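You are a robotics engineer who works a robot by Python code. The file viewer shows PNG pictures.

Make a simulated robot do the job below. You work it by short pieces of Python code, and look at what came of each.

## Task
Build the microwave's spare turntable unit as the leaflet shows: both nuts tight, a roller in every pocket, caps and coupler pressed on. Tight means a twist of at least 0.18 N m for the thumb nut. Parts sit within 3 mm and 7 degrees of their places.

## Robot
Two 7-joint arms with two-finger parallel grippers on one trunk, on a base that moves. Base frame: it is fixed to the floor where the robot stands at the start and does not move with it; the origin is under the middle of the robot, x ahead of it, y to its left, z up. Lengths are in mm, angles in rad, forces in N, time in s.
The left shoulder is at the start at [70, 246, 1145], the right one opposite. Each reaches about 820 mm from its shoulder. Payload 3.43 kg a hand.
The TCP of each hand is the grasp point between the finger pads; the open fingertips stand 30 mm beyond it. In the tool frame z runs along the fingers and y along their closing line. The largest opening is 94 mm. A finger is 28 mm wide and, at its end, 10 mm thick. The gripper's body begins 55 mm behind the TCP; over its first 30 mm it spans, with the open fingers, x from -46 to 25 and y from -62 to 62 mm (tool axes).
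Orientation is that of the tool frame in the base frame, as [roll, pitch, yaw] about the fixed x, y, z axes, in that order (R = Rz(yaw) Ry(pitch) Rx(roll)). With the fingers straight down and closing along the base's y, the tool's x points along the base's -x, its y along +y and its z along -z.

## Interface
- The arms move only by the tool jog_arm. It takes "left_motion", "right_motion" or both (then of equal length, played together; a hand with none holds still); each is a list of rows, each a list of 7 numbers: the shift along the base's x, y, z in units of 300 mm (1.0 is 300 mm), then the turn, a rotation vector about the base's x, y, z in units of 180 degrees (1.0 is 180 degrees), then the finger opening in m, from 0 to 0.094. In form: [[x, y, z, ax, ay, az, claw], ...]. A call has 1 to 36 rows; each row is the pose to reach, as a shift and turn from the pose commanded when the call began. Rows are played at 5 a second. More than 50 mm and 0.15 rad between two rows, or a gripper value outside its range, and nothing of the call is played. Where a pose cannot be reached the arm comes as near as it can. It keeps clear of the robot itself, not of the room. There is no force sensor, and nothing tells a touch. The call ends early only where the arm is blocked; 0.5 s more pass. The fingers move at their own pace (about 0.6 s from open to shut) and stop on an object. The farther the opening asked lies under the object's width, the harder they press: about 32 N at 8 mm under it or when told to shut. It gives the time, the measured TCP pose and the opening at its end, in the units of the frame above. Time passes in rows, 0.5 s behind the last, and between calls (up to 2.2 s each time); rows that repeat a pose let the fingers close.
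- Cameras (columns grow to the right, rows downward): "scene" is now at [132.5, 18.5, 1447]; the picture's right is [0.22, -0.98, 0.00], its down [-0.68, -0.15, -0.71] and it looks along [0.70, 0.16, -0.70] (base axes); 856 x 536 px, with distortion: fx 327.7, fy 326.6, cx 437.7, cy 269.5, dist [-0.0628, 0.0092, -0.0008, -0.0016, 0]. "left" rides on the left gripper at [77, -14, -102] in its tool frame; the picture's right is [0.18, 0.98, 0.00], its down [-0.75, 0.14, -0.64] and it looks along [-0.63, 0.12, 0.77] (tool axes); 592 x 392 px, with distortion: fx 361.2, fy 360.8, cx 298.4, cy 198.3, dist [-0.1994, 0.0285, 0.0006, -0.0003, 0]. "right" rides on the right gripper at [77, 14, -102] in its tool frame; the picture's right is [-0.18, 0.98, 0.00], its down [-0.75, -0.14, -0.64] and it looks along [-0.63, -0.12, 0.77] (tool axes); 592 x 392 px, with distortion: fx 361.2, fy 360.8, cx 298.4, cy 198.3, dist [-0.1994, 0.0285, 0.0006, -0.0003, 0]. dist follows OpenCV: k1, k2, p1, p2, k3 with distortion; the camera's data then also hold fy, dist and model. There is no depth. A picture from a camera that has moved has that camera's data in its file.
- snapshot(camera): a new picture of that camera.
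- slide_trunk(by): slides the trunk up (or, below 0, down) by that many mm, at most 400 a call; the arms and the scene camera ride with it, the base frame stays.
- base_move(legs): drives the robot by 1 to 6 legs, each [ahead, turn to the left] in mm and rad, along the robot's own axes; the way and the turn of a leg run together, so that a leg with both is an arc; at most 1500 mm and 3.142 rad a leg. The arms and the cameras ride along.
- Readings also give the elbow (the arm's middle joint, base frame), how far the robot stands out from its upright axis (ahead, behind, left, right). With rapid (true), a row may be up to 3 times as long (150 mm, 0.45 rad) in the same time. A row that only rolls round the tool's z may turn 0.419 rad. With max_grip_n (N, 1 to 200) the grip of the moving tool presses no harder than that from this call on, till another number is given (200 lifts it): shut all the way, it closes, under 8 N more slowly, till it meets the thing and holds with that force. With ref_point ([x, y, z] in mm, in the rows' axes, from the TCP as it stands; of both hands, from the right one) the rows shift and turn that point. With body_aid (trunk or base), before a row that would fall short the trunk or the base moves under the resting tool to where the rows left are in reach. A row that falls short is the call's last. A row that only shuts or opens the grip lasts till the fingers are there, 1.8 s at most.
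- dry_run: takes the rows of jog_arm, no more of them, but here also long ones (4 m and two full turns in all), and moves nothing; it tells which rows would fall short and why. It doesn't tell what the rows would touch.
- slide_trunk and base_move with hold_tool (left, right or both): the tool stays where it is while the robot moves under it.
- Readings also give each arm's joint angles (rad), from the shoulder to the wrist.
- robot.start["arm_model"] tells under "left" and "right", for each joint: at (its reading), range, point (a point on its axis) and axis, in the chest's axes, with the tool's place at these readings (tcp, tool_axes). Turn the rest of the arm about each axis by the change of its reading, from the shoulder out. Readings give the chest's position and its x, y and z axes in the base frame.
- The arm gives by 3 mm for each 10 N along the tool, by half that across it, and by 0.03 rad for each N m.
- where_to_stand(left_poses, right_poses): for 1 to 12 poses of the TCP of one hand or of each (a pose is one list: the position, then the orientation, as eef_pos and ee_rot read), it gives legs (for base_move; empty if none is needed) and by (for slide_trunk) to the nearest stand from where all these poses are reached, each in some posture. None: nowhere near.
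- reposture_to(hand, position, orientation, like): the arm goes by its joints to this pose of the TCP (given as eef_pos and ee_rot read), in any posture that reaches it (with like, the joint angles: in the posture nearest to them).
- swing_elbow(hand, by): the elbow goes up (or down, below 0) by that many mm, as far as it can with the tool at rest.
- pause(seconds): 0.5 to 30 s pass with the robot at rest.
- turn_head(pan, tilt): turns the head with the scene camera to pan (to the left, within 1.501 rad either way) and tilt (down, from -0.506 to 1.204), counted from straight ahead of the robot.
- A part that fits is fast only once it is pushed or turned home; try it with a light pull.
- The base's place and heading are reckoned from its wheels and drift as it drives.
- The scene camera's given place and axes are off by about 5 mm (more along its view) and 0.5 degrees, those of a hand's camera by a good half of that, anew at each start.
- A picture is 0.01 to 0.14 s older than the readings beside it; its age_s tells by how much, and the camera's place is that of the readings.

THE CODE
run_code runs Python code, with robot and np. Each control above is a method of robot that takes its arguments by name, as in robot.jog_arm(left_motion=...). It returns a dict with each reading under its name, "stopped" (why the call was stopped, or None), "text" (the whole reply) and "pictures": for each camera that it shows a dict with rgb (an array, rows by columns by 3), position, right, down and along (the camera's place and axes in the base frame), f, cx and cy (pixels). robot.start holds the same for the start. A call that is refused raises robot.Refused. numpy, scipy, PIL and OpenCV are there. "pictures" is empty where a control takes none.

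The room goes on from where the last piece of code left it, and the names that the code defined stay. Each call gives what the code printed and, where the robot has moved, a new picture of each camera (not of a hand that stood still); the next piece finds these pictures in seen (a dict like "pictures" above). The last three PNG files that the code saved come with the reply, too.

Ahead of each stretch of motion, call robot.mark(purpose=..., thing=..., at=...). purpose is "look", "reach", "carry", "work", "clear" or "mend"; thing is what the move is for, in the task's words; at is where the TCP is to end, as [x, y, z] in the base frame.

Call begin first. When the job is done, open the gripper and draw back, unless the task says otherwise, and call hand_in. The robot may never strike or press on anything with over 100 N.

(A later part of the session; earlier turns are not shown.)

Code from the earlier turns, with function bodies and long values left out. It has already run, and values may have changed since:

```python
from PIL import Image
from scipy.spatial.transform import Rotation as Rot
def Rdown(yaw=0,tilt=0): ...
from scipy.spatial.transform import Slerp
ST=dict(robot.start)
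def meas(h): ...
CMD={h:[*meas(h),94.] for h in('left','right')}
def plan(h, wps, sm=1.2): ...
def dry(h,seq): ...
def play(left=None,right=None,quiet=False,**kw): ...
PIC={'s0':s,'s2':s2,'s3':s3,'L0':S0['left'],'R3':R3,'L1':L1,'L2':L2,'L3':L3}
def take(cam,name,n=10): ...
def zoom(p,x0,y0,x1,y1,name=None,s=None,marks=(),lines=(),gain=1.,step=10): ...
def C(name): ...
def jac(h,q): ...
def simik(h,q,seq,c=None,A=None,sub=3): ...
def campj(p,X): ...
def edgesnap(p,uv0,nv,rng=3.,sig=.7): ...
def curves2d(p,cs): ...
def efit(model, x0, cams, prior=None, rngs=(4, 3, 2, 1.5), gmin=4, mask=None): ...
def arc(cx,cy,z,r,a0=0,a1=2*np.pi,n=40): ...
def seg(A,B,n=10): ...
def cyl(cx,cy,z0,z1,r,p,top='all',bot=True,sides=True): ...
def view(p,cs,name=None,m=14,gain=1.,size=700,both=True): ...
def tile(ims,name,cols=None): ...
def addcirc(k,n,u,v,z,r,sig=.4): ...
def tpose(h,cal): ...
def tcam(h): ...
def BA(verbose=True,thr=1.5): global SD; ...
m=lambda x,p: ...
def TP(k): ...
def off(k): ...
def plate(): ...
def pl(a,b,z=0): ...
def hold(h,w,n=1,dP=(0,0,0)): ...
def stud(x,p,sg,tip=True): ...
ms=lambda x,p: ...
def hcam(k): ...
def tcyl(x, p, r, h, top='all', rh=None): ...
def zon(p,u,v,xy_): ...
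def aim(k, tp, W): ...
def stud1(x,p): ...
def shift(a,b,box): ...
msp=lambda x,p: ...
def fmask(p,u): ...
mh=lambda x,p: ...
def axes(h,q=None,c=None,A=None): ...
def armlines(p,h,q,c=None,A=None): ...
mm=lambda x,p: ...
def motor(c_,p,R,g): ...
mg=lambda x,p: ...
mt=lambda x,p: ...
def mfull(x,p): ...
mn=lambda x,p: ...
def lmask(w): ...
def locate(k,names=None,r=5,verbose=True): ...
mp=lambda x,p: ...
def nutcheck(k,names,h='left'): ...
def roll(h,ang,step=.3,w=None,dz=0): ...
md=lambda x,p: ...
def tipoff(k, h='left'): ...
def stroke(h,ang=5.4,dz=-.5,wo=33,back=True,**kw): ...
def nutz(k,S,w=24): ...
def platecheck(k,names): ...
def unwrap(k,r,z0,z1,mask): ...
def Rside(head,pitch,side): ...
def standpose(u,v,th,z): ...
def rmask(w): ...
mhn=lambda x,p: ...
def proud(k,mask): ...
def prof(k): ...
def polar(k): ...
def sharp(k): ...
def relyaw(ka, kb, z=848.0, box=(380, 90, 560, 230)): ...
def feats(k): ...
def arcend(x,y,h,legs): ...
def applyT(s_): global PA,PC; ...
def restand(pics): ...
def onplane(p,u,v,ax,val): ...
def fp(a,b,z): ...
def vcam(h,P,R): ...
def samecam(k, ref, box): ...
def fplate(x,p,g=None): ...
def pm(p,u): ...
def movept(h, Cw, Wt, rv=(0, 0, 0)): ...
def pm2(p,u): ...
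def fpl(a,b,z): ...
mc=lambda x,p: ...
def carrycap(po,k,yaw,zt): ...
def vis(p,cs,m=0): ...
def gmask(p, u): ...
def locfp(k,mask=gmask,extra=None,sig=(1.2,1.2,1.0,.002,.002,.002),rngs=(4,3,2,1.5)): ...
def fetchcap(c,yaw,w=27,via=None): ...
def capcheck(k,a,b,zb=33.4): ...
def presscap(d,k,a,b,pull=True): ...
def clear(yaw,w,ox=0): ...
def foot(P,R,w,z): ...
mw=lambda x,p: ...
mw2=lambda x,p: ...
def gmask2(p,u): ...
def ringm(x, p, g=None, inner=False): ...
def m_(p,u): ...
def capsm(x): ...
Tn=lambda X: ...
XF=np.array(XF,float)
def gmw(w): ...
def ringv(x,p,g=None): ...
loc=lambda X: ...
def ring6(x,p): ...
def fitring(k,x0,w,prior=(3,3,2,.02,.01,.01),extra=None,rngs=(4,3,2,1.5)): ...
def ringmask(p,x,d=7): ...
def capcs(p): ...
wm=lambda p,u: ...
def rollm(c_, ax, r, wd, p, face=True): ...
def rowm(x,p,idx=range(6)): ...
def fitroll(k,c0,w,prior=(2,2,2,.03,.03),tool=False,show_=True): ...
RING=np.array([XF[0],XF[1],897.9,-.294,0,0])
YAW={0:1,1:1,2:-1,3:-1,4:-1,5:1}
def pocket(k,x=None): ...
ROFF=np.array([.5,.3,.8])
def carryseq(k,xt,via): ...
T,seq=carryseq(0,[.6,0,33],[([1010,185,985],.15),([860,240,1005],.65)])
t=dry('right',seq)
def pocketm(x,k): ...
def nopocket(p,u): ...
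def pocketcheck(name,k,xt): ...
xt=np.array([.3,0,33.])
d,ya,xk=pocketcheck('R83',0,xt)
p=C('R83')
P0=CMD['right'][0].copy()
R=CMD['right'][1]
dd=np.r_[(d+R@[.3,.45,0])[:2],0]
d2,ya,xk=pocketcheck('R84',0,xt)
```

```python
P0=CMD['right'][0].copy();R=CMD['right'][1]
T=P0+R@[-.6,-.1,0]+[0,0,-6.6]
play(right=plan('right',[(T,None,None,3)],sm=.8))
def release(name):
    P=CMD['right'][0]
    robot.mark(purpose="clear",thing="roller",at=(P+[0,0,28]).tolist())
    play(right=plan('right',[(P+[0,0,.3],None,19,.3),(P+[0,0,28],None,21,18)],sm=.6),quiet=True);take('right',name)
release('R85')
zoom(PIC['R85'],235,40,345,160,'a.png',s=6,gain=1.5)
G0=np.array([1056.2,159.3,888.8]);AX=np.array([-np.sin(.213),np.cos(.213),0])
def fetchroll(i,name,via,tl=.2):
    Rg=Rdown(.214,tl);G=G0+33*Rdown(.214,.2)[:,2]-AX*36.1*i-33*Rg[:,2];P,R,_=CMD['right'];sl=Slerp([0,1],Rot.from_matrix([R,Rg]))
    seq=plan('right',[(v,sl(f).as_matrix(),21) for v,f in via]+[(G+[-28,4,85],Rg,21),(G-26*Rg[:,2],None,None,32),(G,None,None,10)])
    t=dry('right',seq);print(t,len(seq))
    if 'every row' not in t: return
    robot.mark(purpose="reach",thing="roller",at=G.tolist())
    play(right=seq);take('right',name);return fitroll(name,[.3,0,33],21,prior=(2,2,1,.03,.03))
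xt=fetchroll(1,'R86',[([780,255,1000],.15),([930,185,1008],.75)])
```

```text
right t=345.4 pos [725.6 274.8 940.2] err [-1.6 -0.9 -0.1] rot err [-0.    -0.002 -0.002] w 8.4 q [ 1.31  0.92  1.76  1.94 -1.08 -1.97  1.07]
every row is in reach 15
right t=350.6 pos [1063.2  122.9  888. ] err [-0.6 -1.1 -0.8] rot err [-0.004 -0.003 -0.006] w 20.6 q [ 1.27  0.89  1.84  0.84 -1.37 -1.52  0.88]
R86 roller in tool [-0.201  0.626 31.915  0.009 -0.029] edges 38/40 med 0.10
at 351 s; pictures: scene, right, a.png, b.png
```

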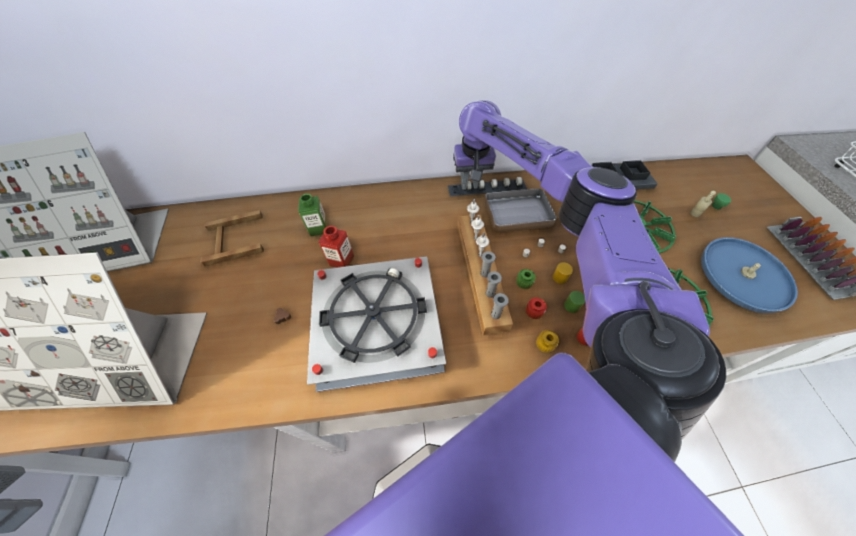

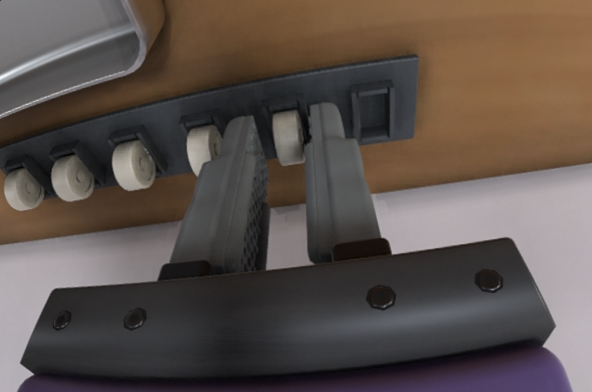

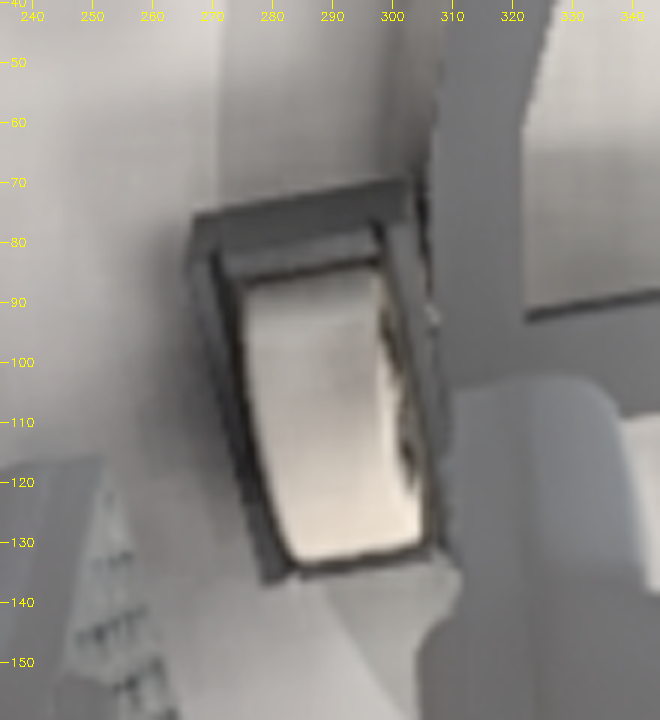

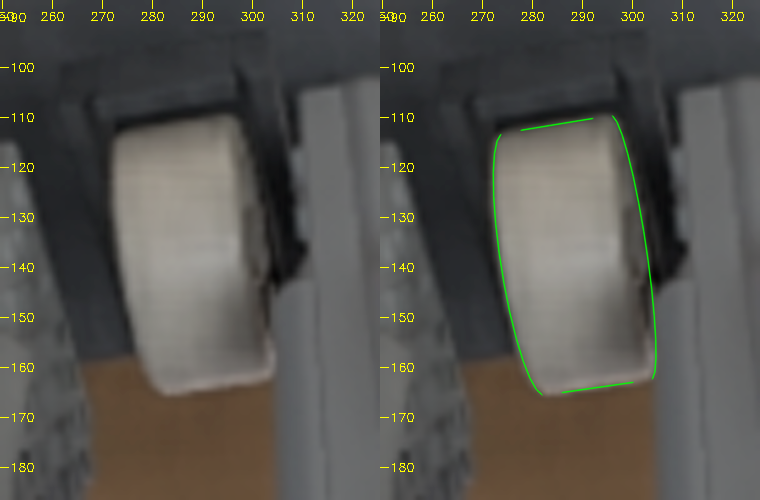

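```python
ROFF=np.array([-.8,.4,.8])
def gripcarry(xt,k,via,name):
    R=CMD['right'][1];dd=R@(xt[:3]-[.85,-.1,32.8])
    assert np.abs(dd).max()<3.5
    play(right=hold('right',14,1,dd)+hold('right',0,3,dd),quiet=True);print('width',ST['right_width'])
    assert 6<ST['right_width']<12
    T,seq=carryseq(k,[.3,0,33],via);t=dry('right',seq);print(t,T,len(seq))
    if 'every row' not in t: return
    robot.mark(purpose="carry",thing="roller",at=T.tolist())
    play(right=seq);take('right',name)
    return pocketcheck(name,k,np.array([.3,0,33.]))
d,ya,xk=gripcarry(xt,1,[([1020,160,990],.2),([850,270,1008],.6)],'R87')
```

```text
width 8.9
every row is in reach [706.415 365.156 956.4  ] 23
right t=356.5 pos [707.8 363.7 956.4] err [ 1.4 -1.5 -0. ] rot err [ 0.002 -0.003 -0.003] w 8.9 q [ 1.3   0.59  1.83  1.68 -1.07 -2.1   0.14]
R87 ring [639.664 301.191 898.209  -0.296   0.001  -0.   ] edges 132/182 med 0.21
pocket centre in tool [-0.597 -0.018 48.617] yaw in tool 0.0007 move [ -0.532   0.7   -15.618] off [-0.81   1.656  0.281]
at 356 s; pictures: scene, right, a.png
```

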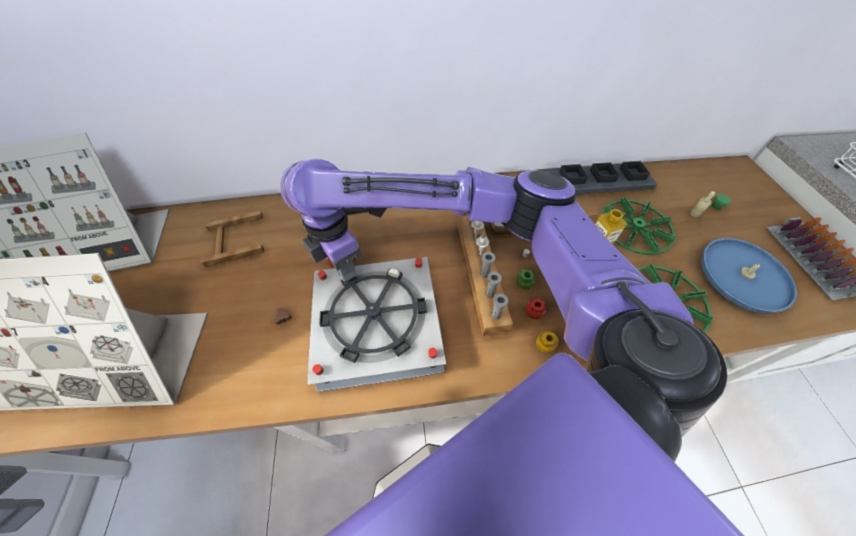

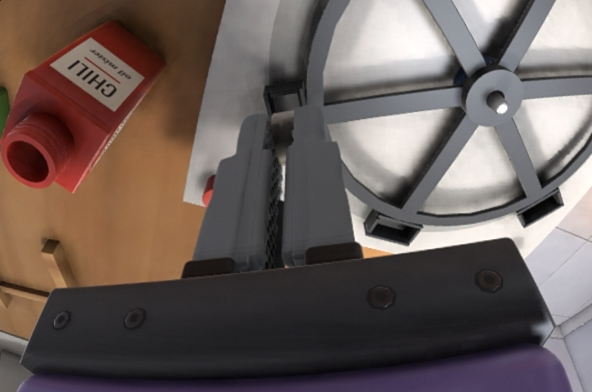

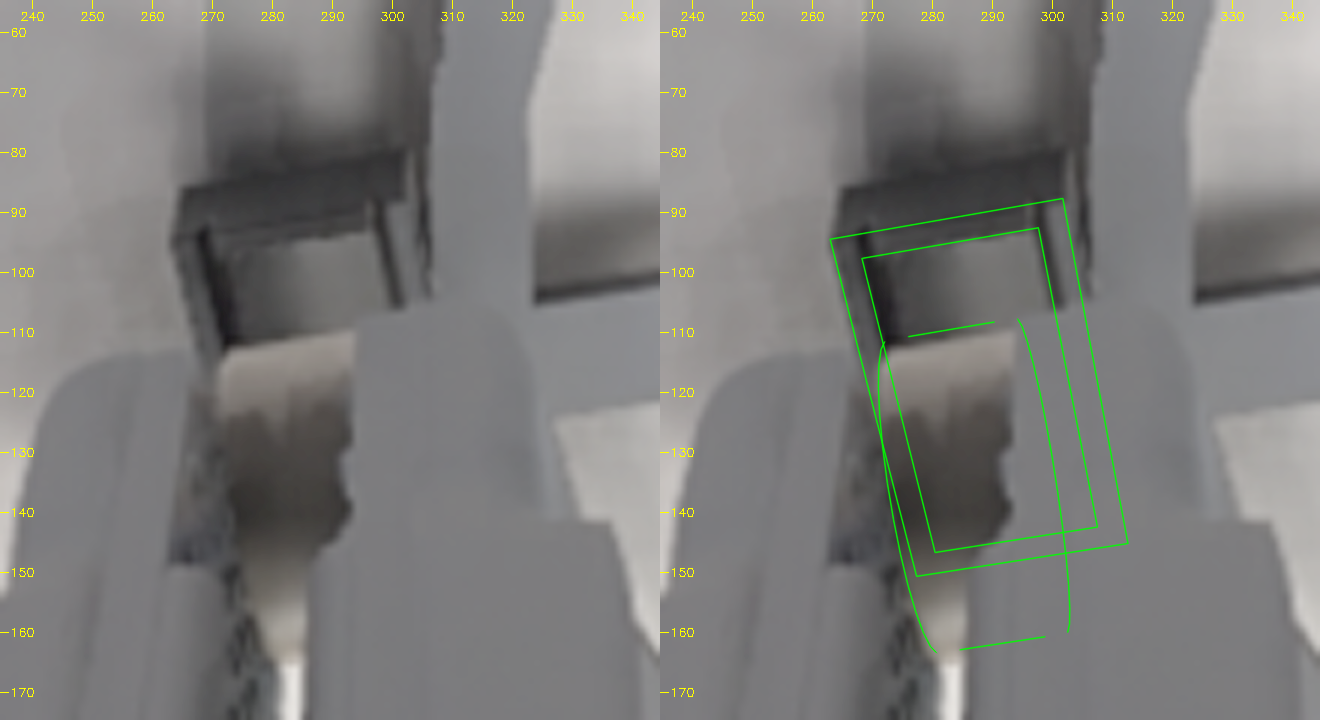

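```python
def insert(dt,dz,name):
    P0=CMD['right'][0].copy();R=CMD['right'][1];dd=np.r_[(R@[dt[0],dt[1],0])[:2],0]
    play(right=plan('right',[(P0+dd+[0,0,-1.5],None,None,2),(P0+dd+[0,0,dz],None,None,3.5)],sm=.8))
    take('right',name+'i');e=meas('right')[0][2]-CMD['right'][0][2]
    if e>3: print('did not enter');return False
    release(name)
    Image.fromarray(np.hstack([zoom(PIC[name+'i'],235,55,345,175,None,s=5,gain=1.6),zoom(PIC[name],235,40,345,160,None,s=5,gain=1.5)])).save('a.png');return True
if insert((0,.3),-15.6,'R88'):
    xt=fetchroll(2,'R89',[([770,310,1003],.15),([930,180,1012],.7)])
```

```text
right t=357.9 pos [705.6 363.  938.9] err [-0.6 -2.  -1.9] rot err [ 0.002 -0.003 -0.003] w 8.9 q [ 1.26  0.59  1.84  1.68 -1.11 -2.09  0.13]
every row is in reach 22
right t=364.4 pos [1072.2   87.3  888.3] err [ 0.7 -1.4 -0.5] rot err [-0.    -0.002 -0.002] w 21.3 q [ 1.29  0.95  1.79  0.83 -1.32 -1.5   0.8 ]
R89 roller in tool [ 0.649  0.247 32.323  0.009 -0.023] edges 40/40 med 0.14
at 364 s; pictures: scene, right, a.png, b.png
```

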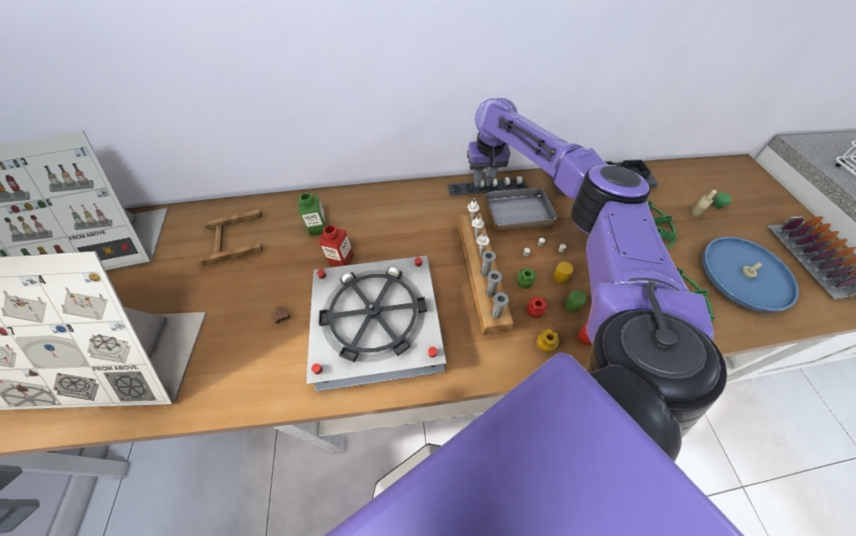

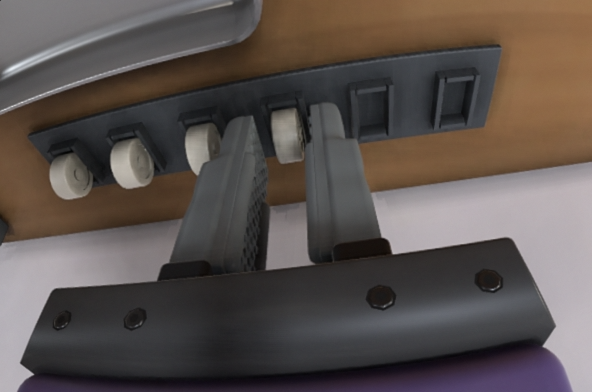

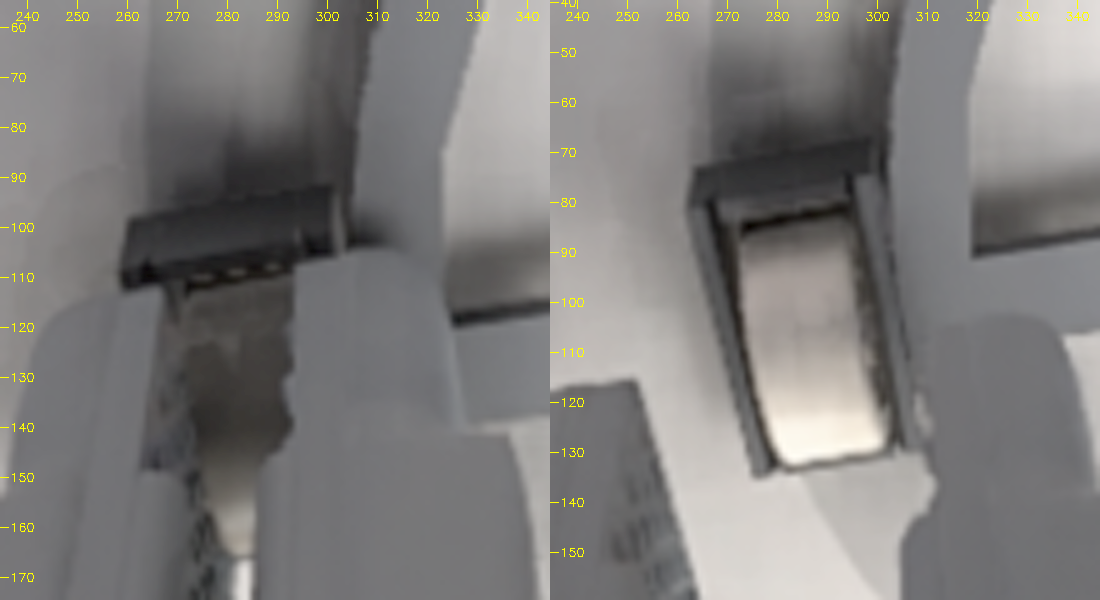

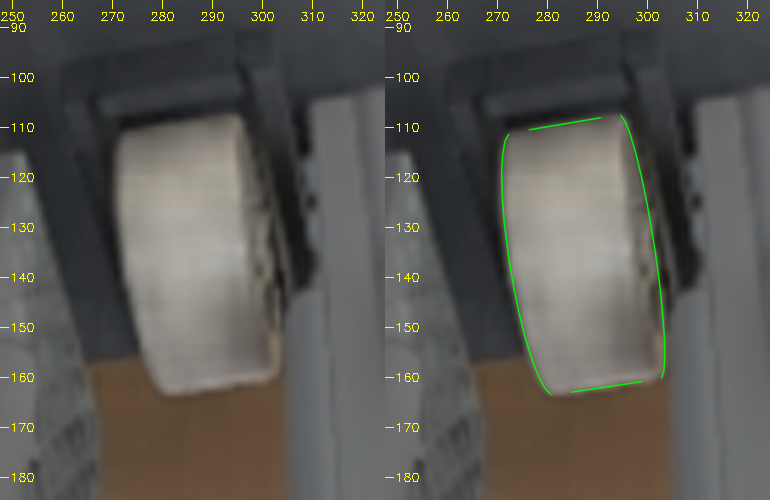

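```python
d,ya,xk=gripcarry(xt,2,[([1030,120,995],.3),([860,235,1012],.8),([690,345,1003],1.)],'R90')
```

```text
width 9.2
every row is in reach [618.716 391.709 956.4  ] 20
right t=370.2 pos [617.7 391.1 955.5] err [-1.  -0.6 -0.9] rot err [ 0.001  0.    -0.005] w 9.2 q [ 1.49  0.46  1.6   1.76 -1.03 -1.92  2.39]
R90 ring [638.087 301.814 898.212  -0.298  -0.     -0.003] edges 118/219 med 0.17
pocket centre in tool [ 0.887  0.415 48.719] yaw in tool 0.0005 move [ -0.616   0.349 -15.72 ] off [0.504 0.529 0.334]
at 370 s; pictures: scene, right, a.png
```

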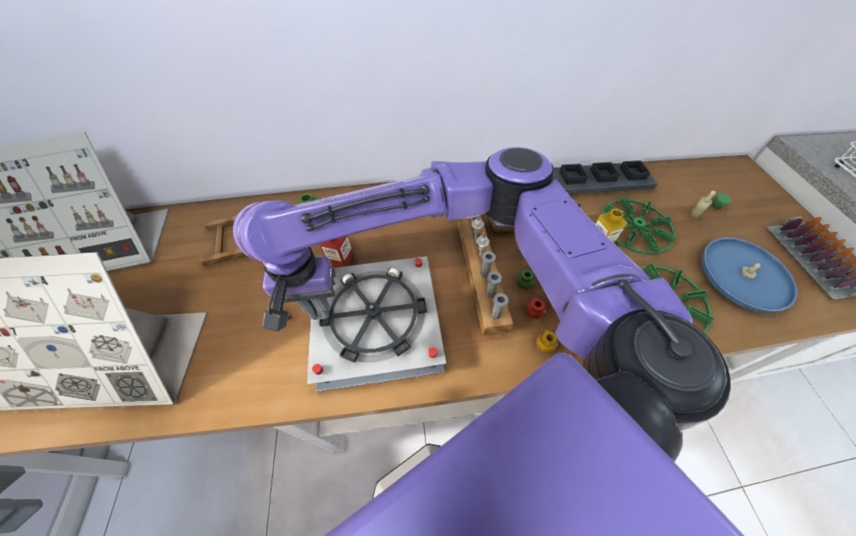

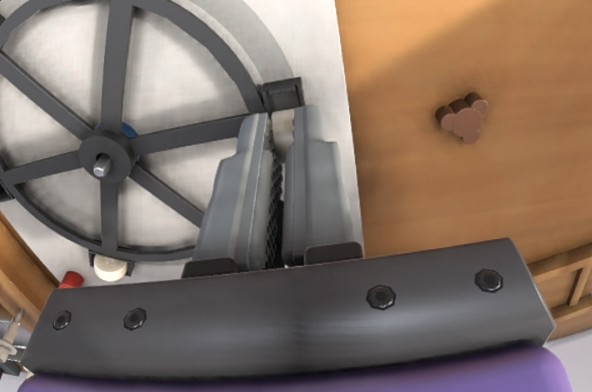

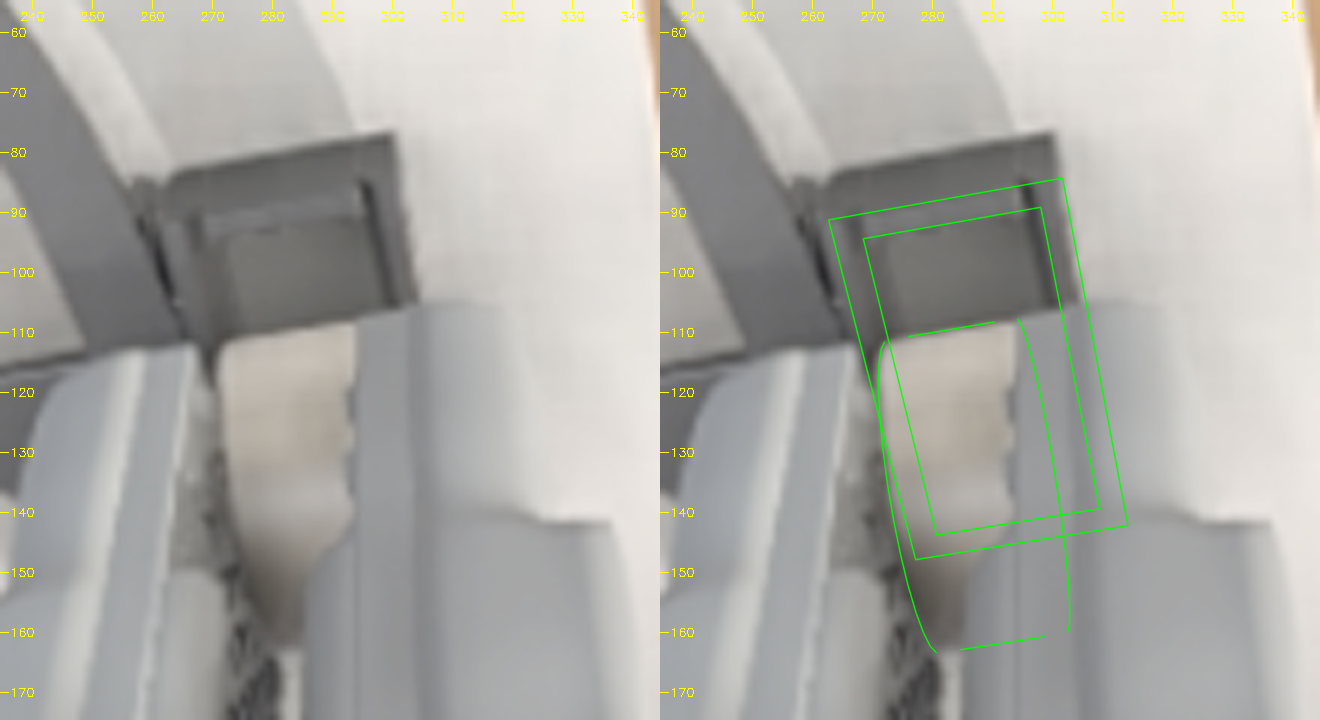

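```python
if insert((.6,.1),-15.7,'R91'):
    xt=fetchroll(3,'R92',[([690,345,1003],0.),([900,190,1015],.6)])
```

```text
right t=371.6 pos [617.1 390.1 941.1] err [-1.  -1.6  0.4] rot err [ 0.001  0.    -0.005] w 9.2 q [ 1.47  0.46  1.58  1.76 -1.07 -1.88  2.37]
every row is in reach 19
right t=377.7 pos [1079.3   52.8  888.7] err [ 0.2 -0.6 -0.1] rot err [ 0.002  0.    -0.001] w 20.9 q [ 1.27  0.99  1.82  0.8  -1.31 -1.5   0.72]
R92 roller in tool [ 0.851 -0.716 32.906  0.016 -0.022] edges 39/40 med 0.14
at 378 s; pictures: scene, right, a.png, b.png
```

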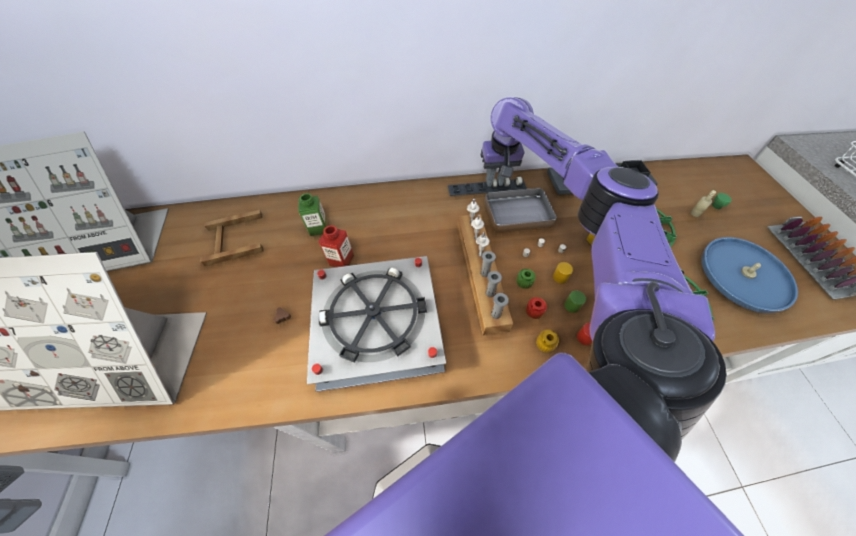

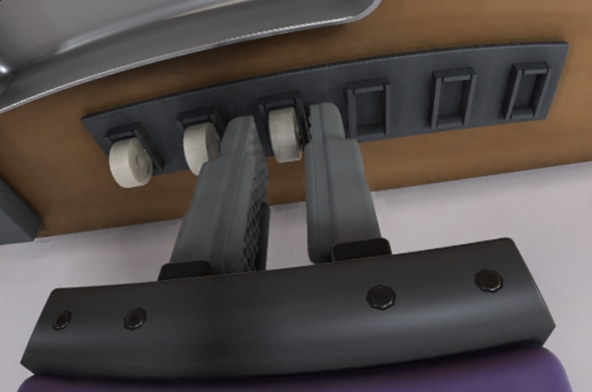

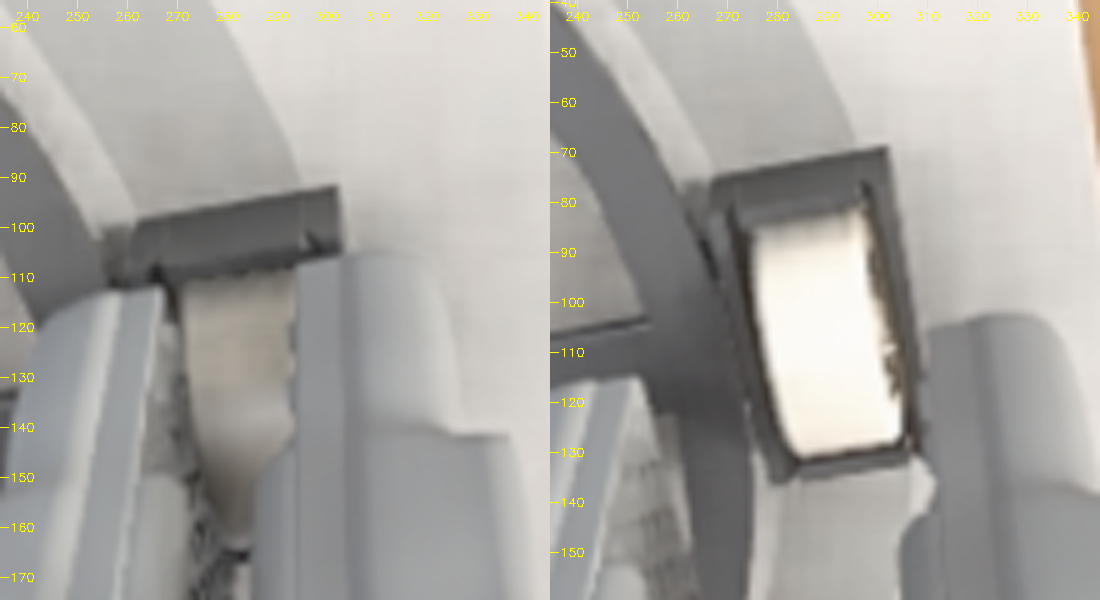

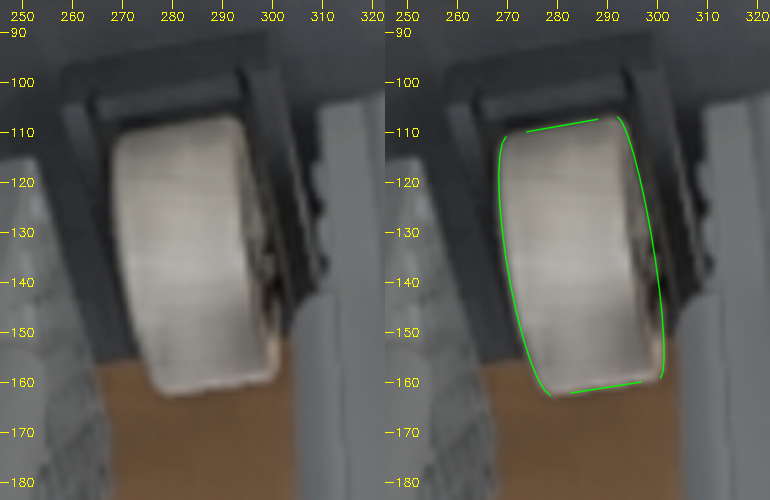

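```python
d,ya,xk=gripcarry(xt,3,[([1040,80,1000],.1),([930,160,1018],.35),([640,300,1003],.9)],'R93')
```

```text
width 9.0
every row is in reach [551.287 328.9   956.4  ] 22
right t=384.0 pos [551.2 327.2 955.2] err [-0.1 -1.7 -1.2] rot err [ 0.001 -0.001  0.003] w 8.9 q [ 1.42  0.55  1.64  2.1  -1.03 -2.    1.62]
R93 ring [637.685 300.561 898.599  -0.298   0.     -0.002] edges 120/219 med 0.22
pocket centre in tool [-0.172  1.29  47.658] yaw in tool -0.0046 move [ -1.052   0.843 -14.66 ] off [0.665 1.839 1.143]
at 384 s; pictures: scene, right, a.png
```

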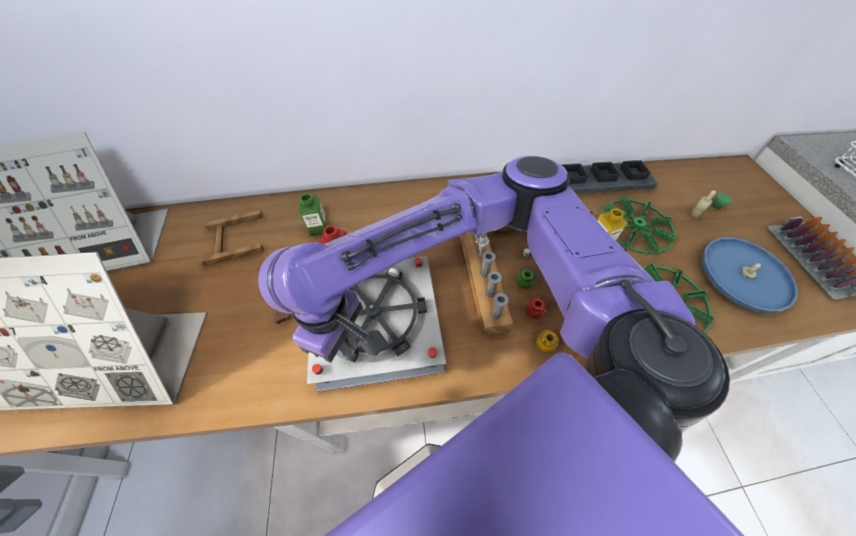

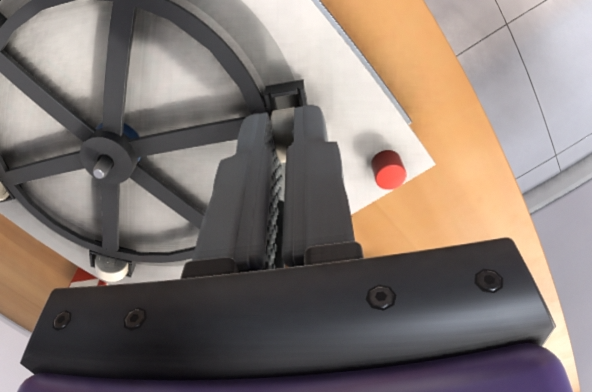

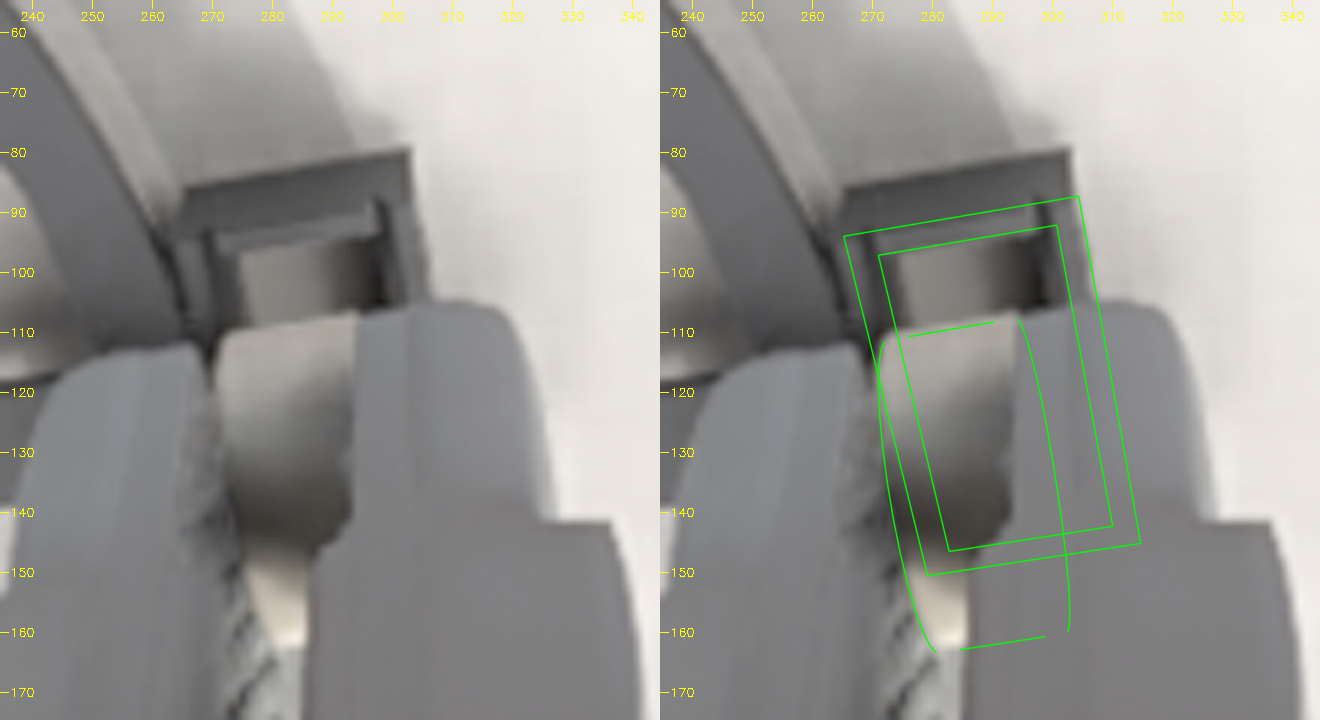

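```python
if insert((-.8,1.0),-15.0,'R94'):
    xt=fetchroll(4,'R95',[([630,290,1003],0.1),([900,150,1018],.7)],tl=.24)
```

```text
right t=385.5 pos [551.1 328.3 941.4] err [ 0.5 -1.7 -0. ] rot err [ 0.001 -0.002 -0.001] w 8.9 q [ 1.4   0.54  1.62  2.09 -1.08 -1.97  1.61]
every row is in reach 20
right t=391.4 pos [1084.3   15.5  887.3] err [-1.2 -2.4 -1.2] rot err [0.    0.001 0.005] w 20.6 q [ 1.23  1.08  1.84  0.84 -1.31 -1.42  0.64]
R95 roller in tool [-0.217  0.798 32.185 -0.019  0.025] edges 33/40 med 0.14
at 391 s; pictures: scene, right, a.png, b.png
```

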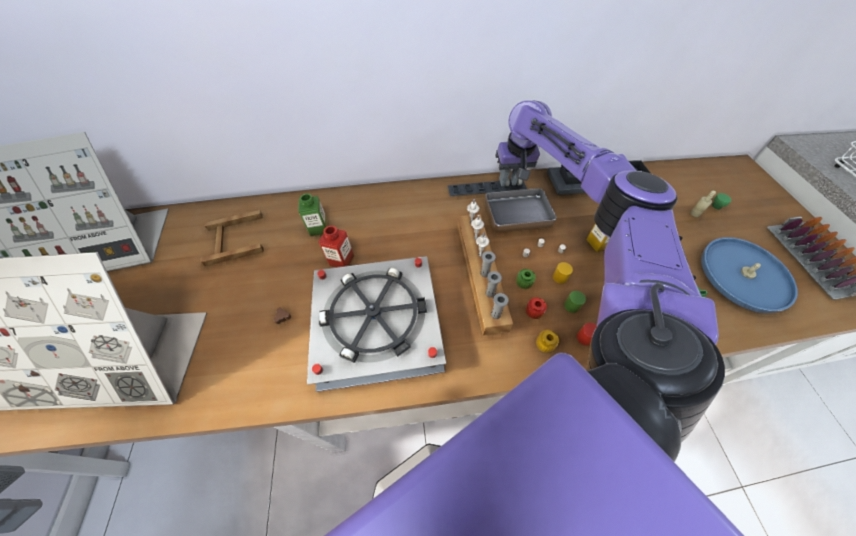

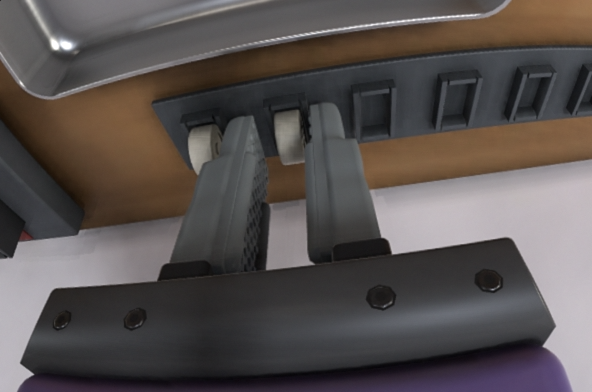

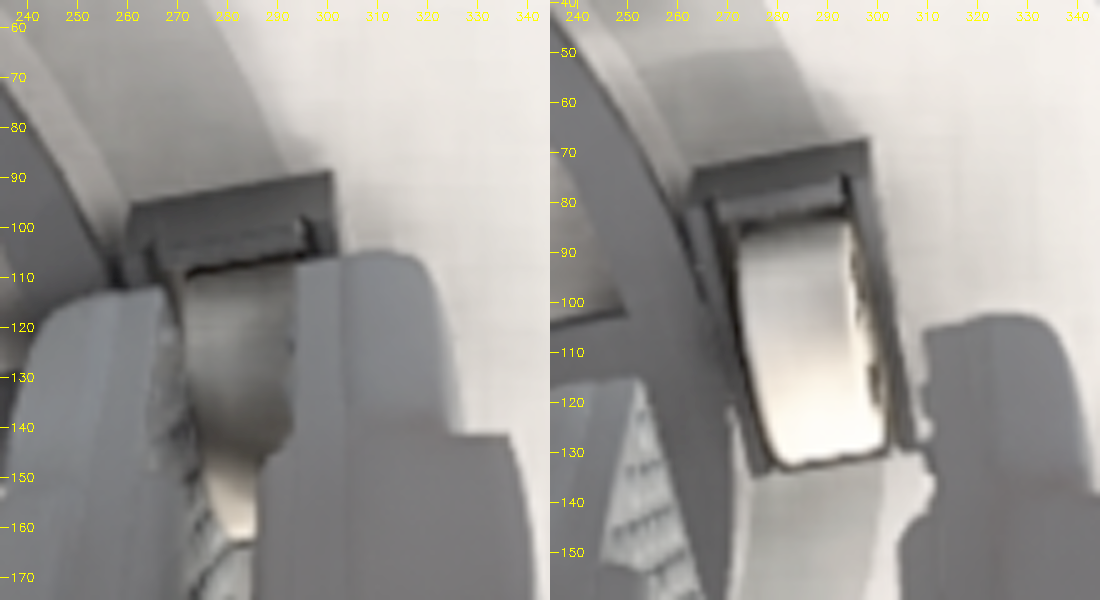

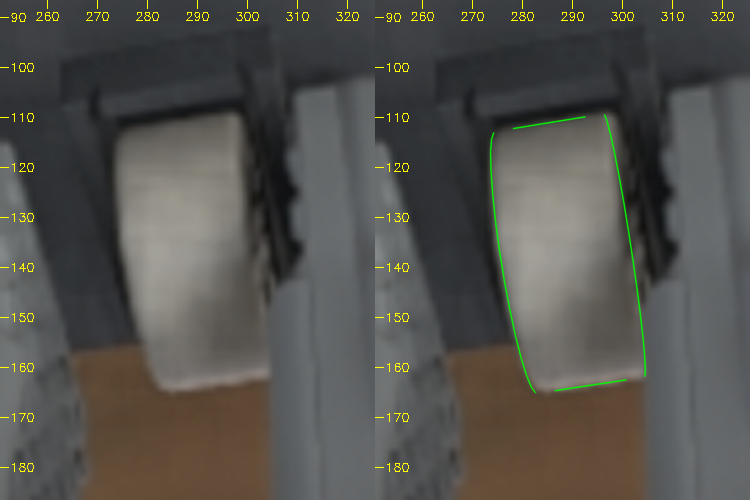

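```python
xt[1]+=.4
ROFF=np.array([-1.2,.6,.8])
d,ya,xk=gripcarry(xt,4,[([1045,45,1000],.1),([930,125,1018],.35),([660,235,1003],.9)],'R96')
```

```text
width 9.0
every row is in reach [571.567 239.3   956.4  ] 24
right t=397.4 pos [571.3 236.9 955. ] err [-0.3 -2.4 -1.4] rot err [-0.003  0.001  0.002] w 8.9 q [ 1.32  0.88  1.73  2.39 -1.02 -2.04  0.55]
R96 ring [638.988 300.467 896.735  -0.296   0.003  -0.001] edges 127/219 med 0.17
pocket centre in tool [ 0.027 -0.951 49.391] yaw in tool -0.0051 move [  0.515   0.821 -16.392] off [0.689 2.282 1.3  ]
at 397 s; pictures: scene, right, a.png
```

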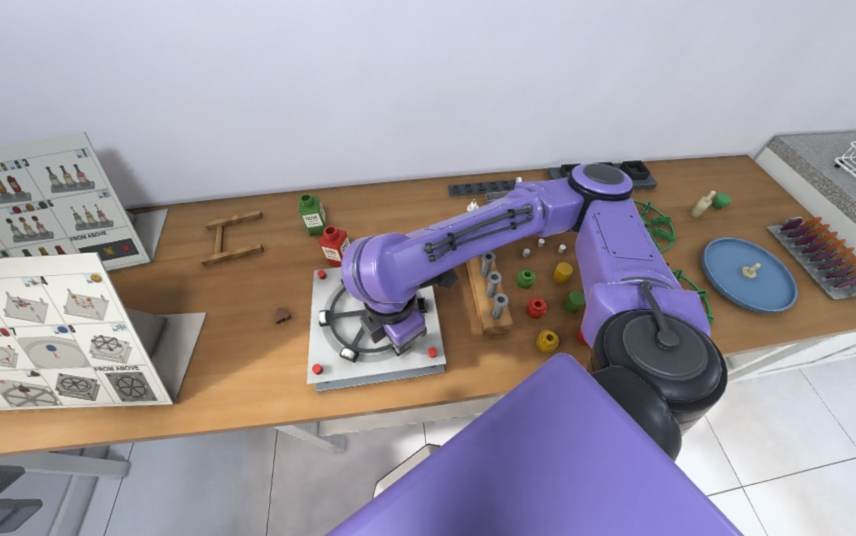

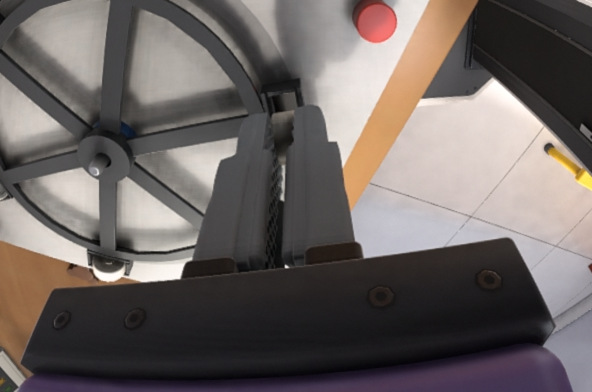

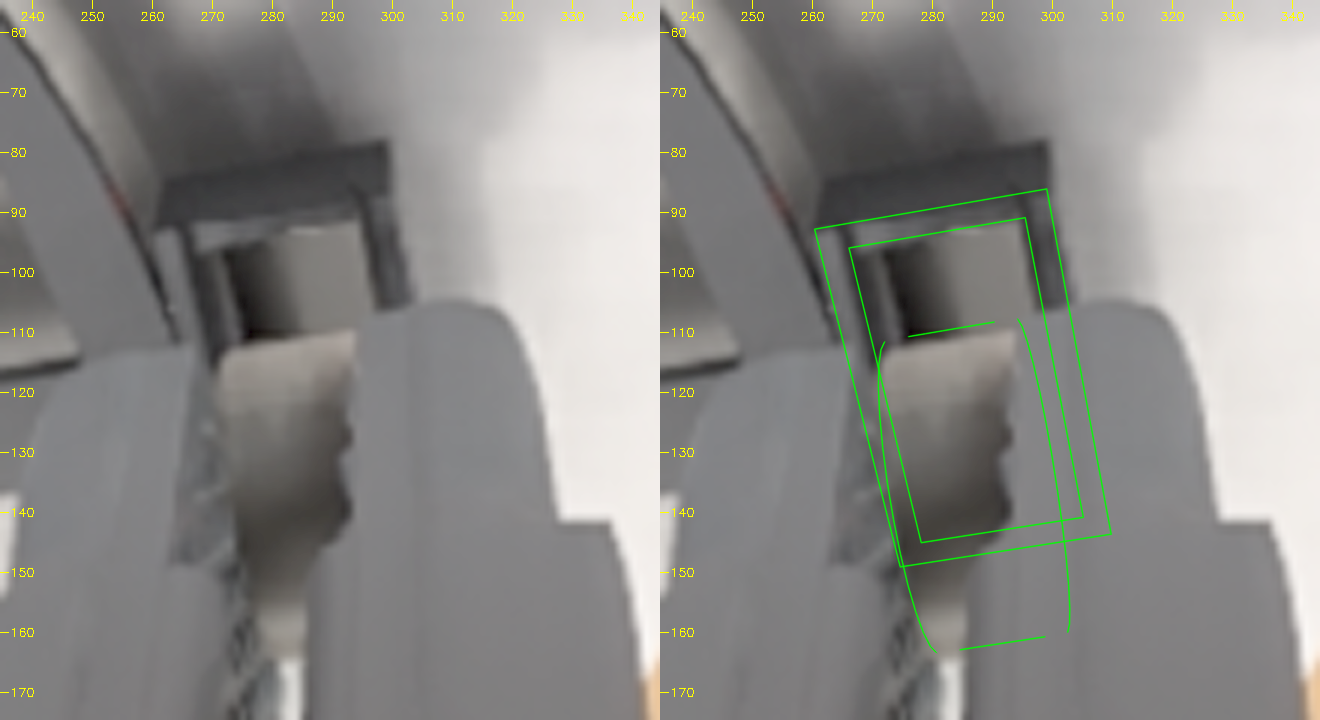

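```python
if insert((.5,-.45),-16.0,'R97'):
    xt=fetchroll(5,'R98',[([650,230,1005],0.1),([900,110,1018],.7)],tl=.27)
```

```text
right t=399.0 pos [572.1 236.8 940.9] err [-0.1 -2.4  0.5] rot err [-0.002 -0.001  0.002] w 8.9 q [ 1.28  0.88  1.71  2.39 -1.09 -2.01  0.52]
every row is in reach 22
right t=405.6 pos [1091.6  -18.2  887.4] err [-0.6 -0.6 -0.9] rot err [-0.002 -0.001 -0.004] w 21.1 q [ 1.21  1.13  1.84  0.83 -1.31 -1.36  0.56]
R98 roller in tool [ 0.777  0.706 31.308  0.013 -0.031] edges 38/40 med 0.10
at 406 s; pictures: scene, right, a.png, b.png
```

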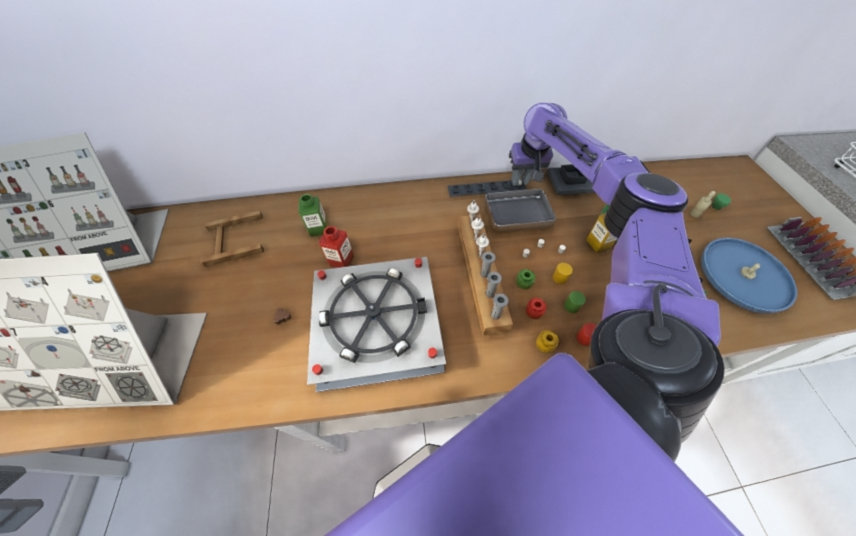

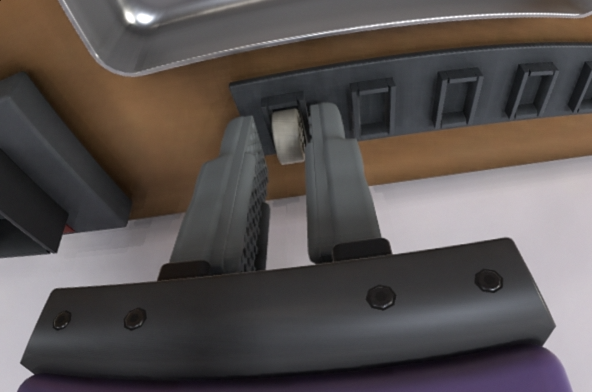

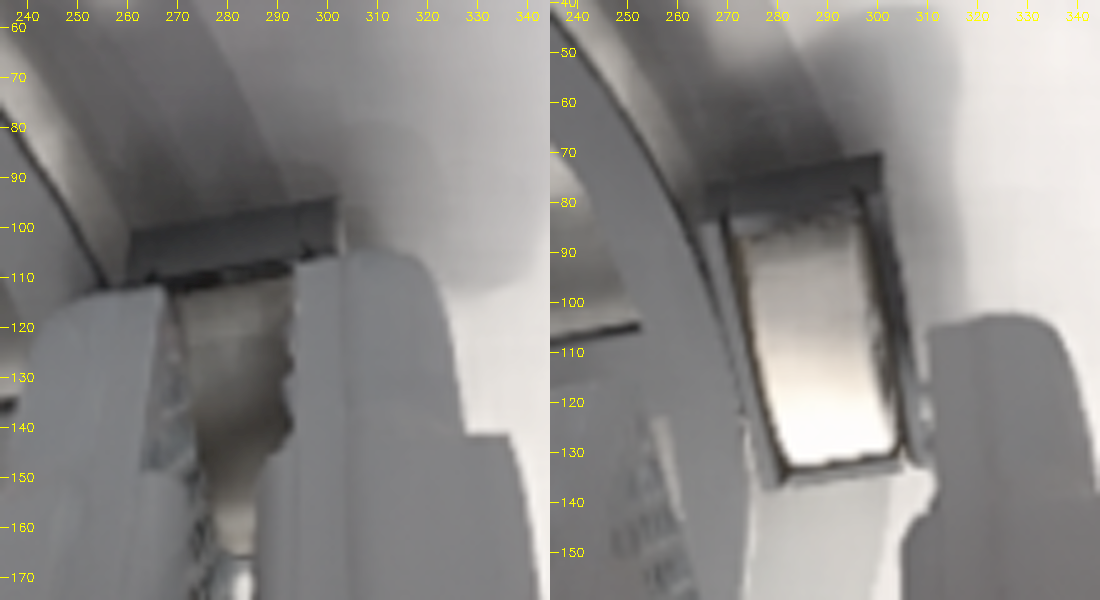

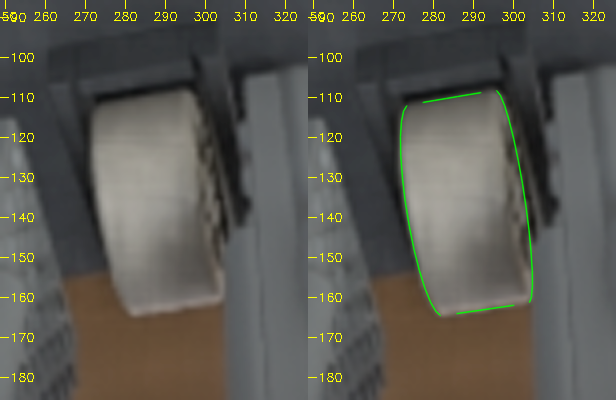

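```python
d,ya,xk=gripcarry(xt,5,[([1050,10,1000],.2),([940,80,1018],.6),([740,185,1010],1.)],'R99')
```

```text
width 8.8
every row is in reach [660.261 212.446 956.4  ] 19
right t=410.6 pos [659.  211.1 955.9] err [-1.3 -1.3 -0.5] rot err [-0.005  0.003 -0.003] w 8.7 q [ 1.41  1.12  1.67  2.3  -1.02 -1.93  2.27]
R99 ring [637.451 300.276 897.952  -0.295   0.      0.   ] edges 126/182 med 0.24
pocket centre in tool [ 0.537  0.067 48.74 ] yaw in tool 0.0005 move [ -0.31   -0.05  -15.738] off [1.196 1.68  0.56 ]
at 411 s; pictures: scene, right, a.png
```

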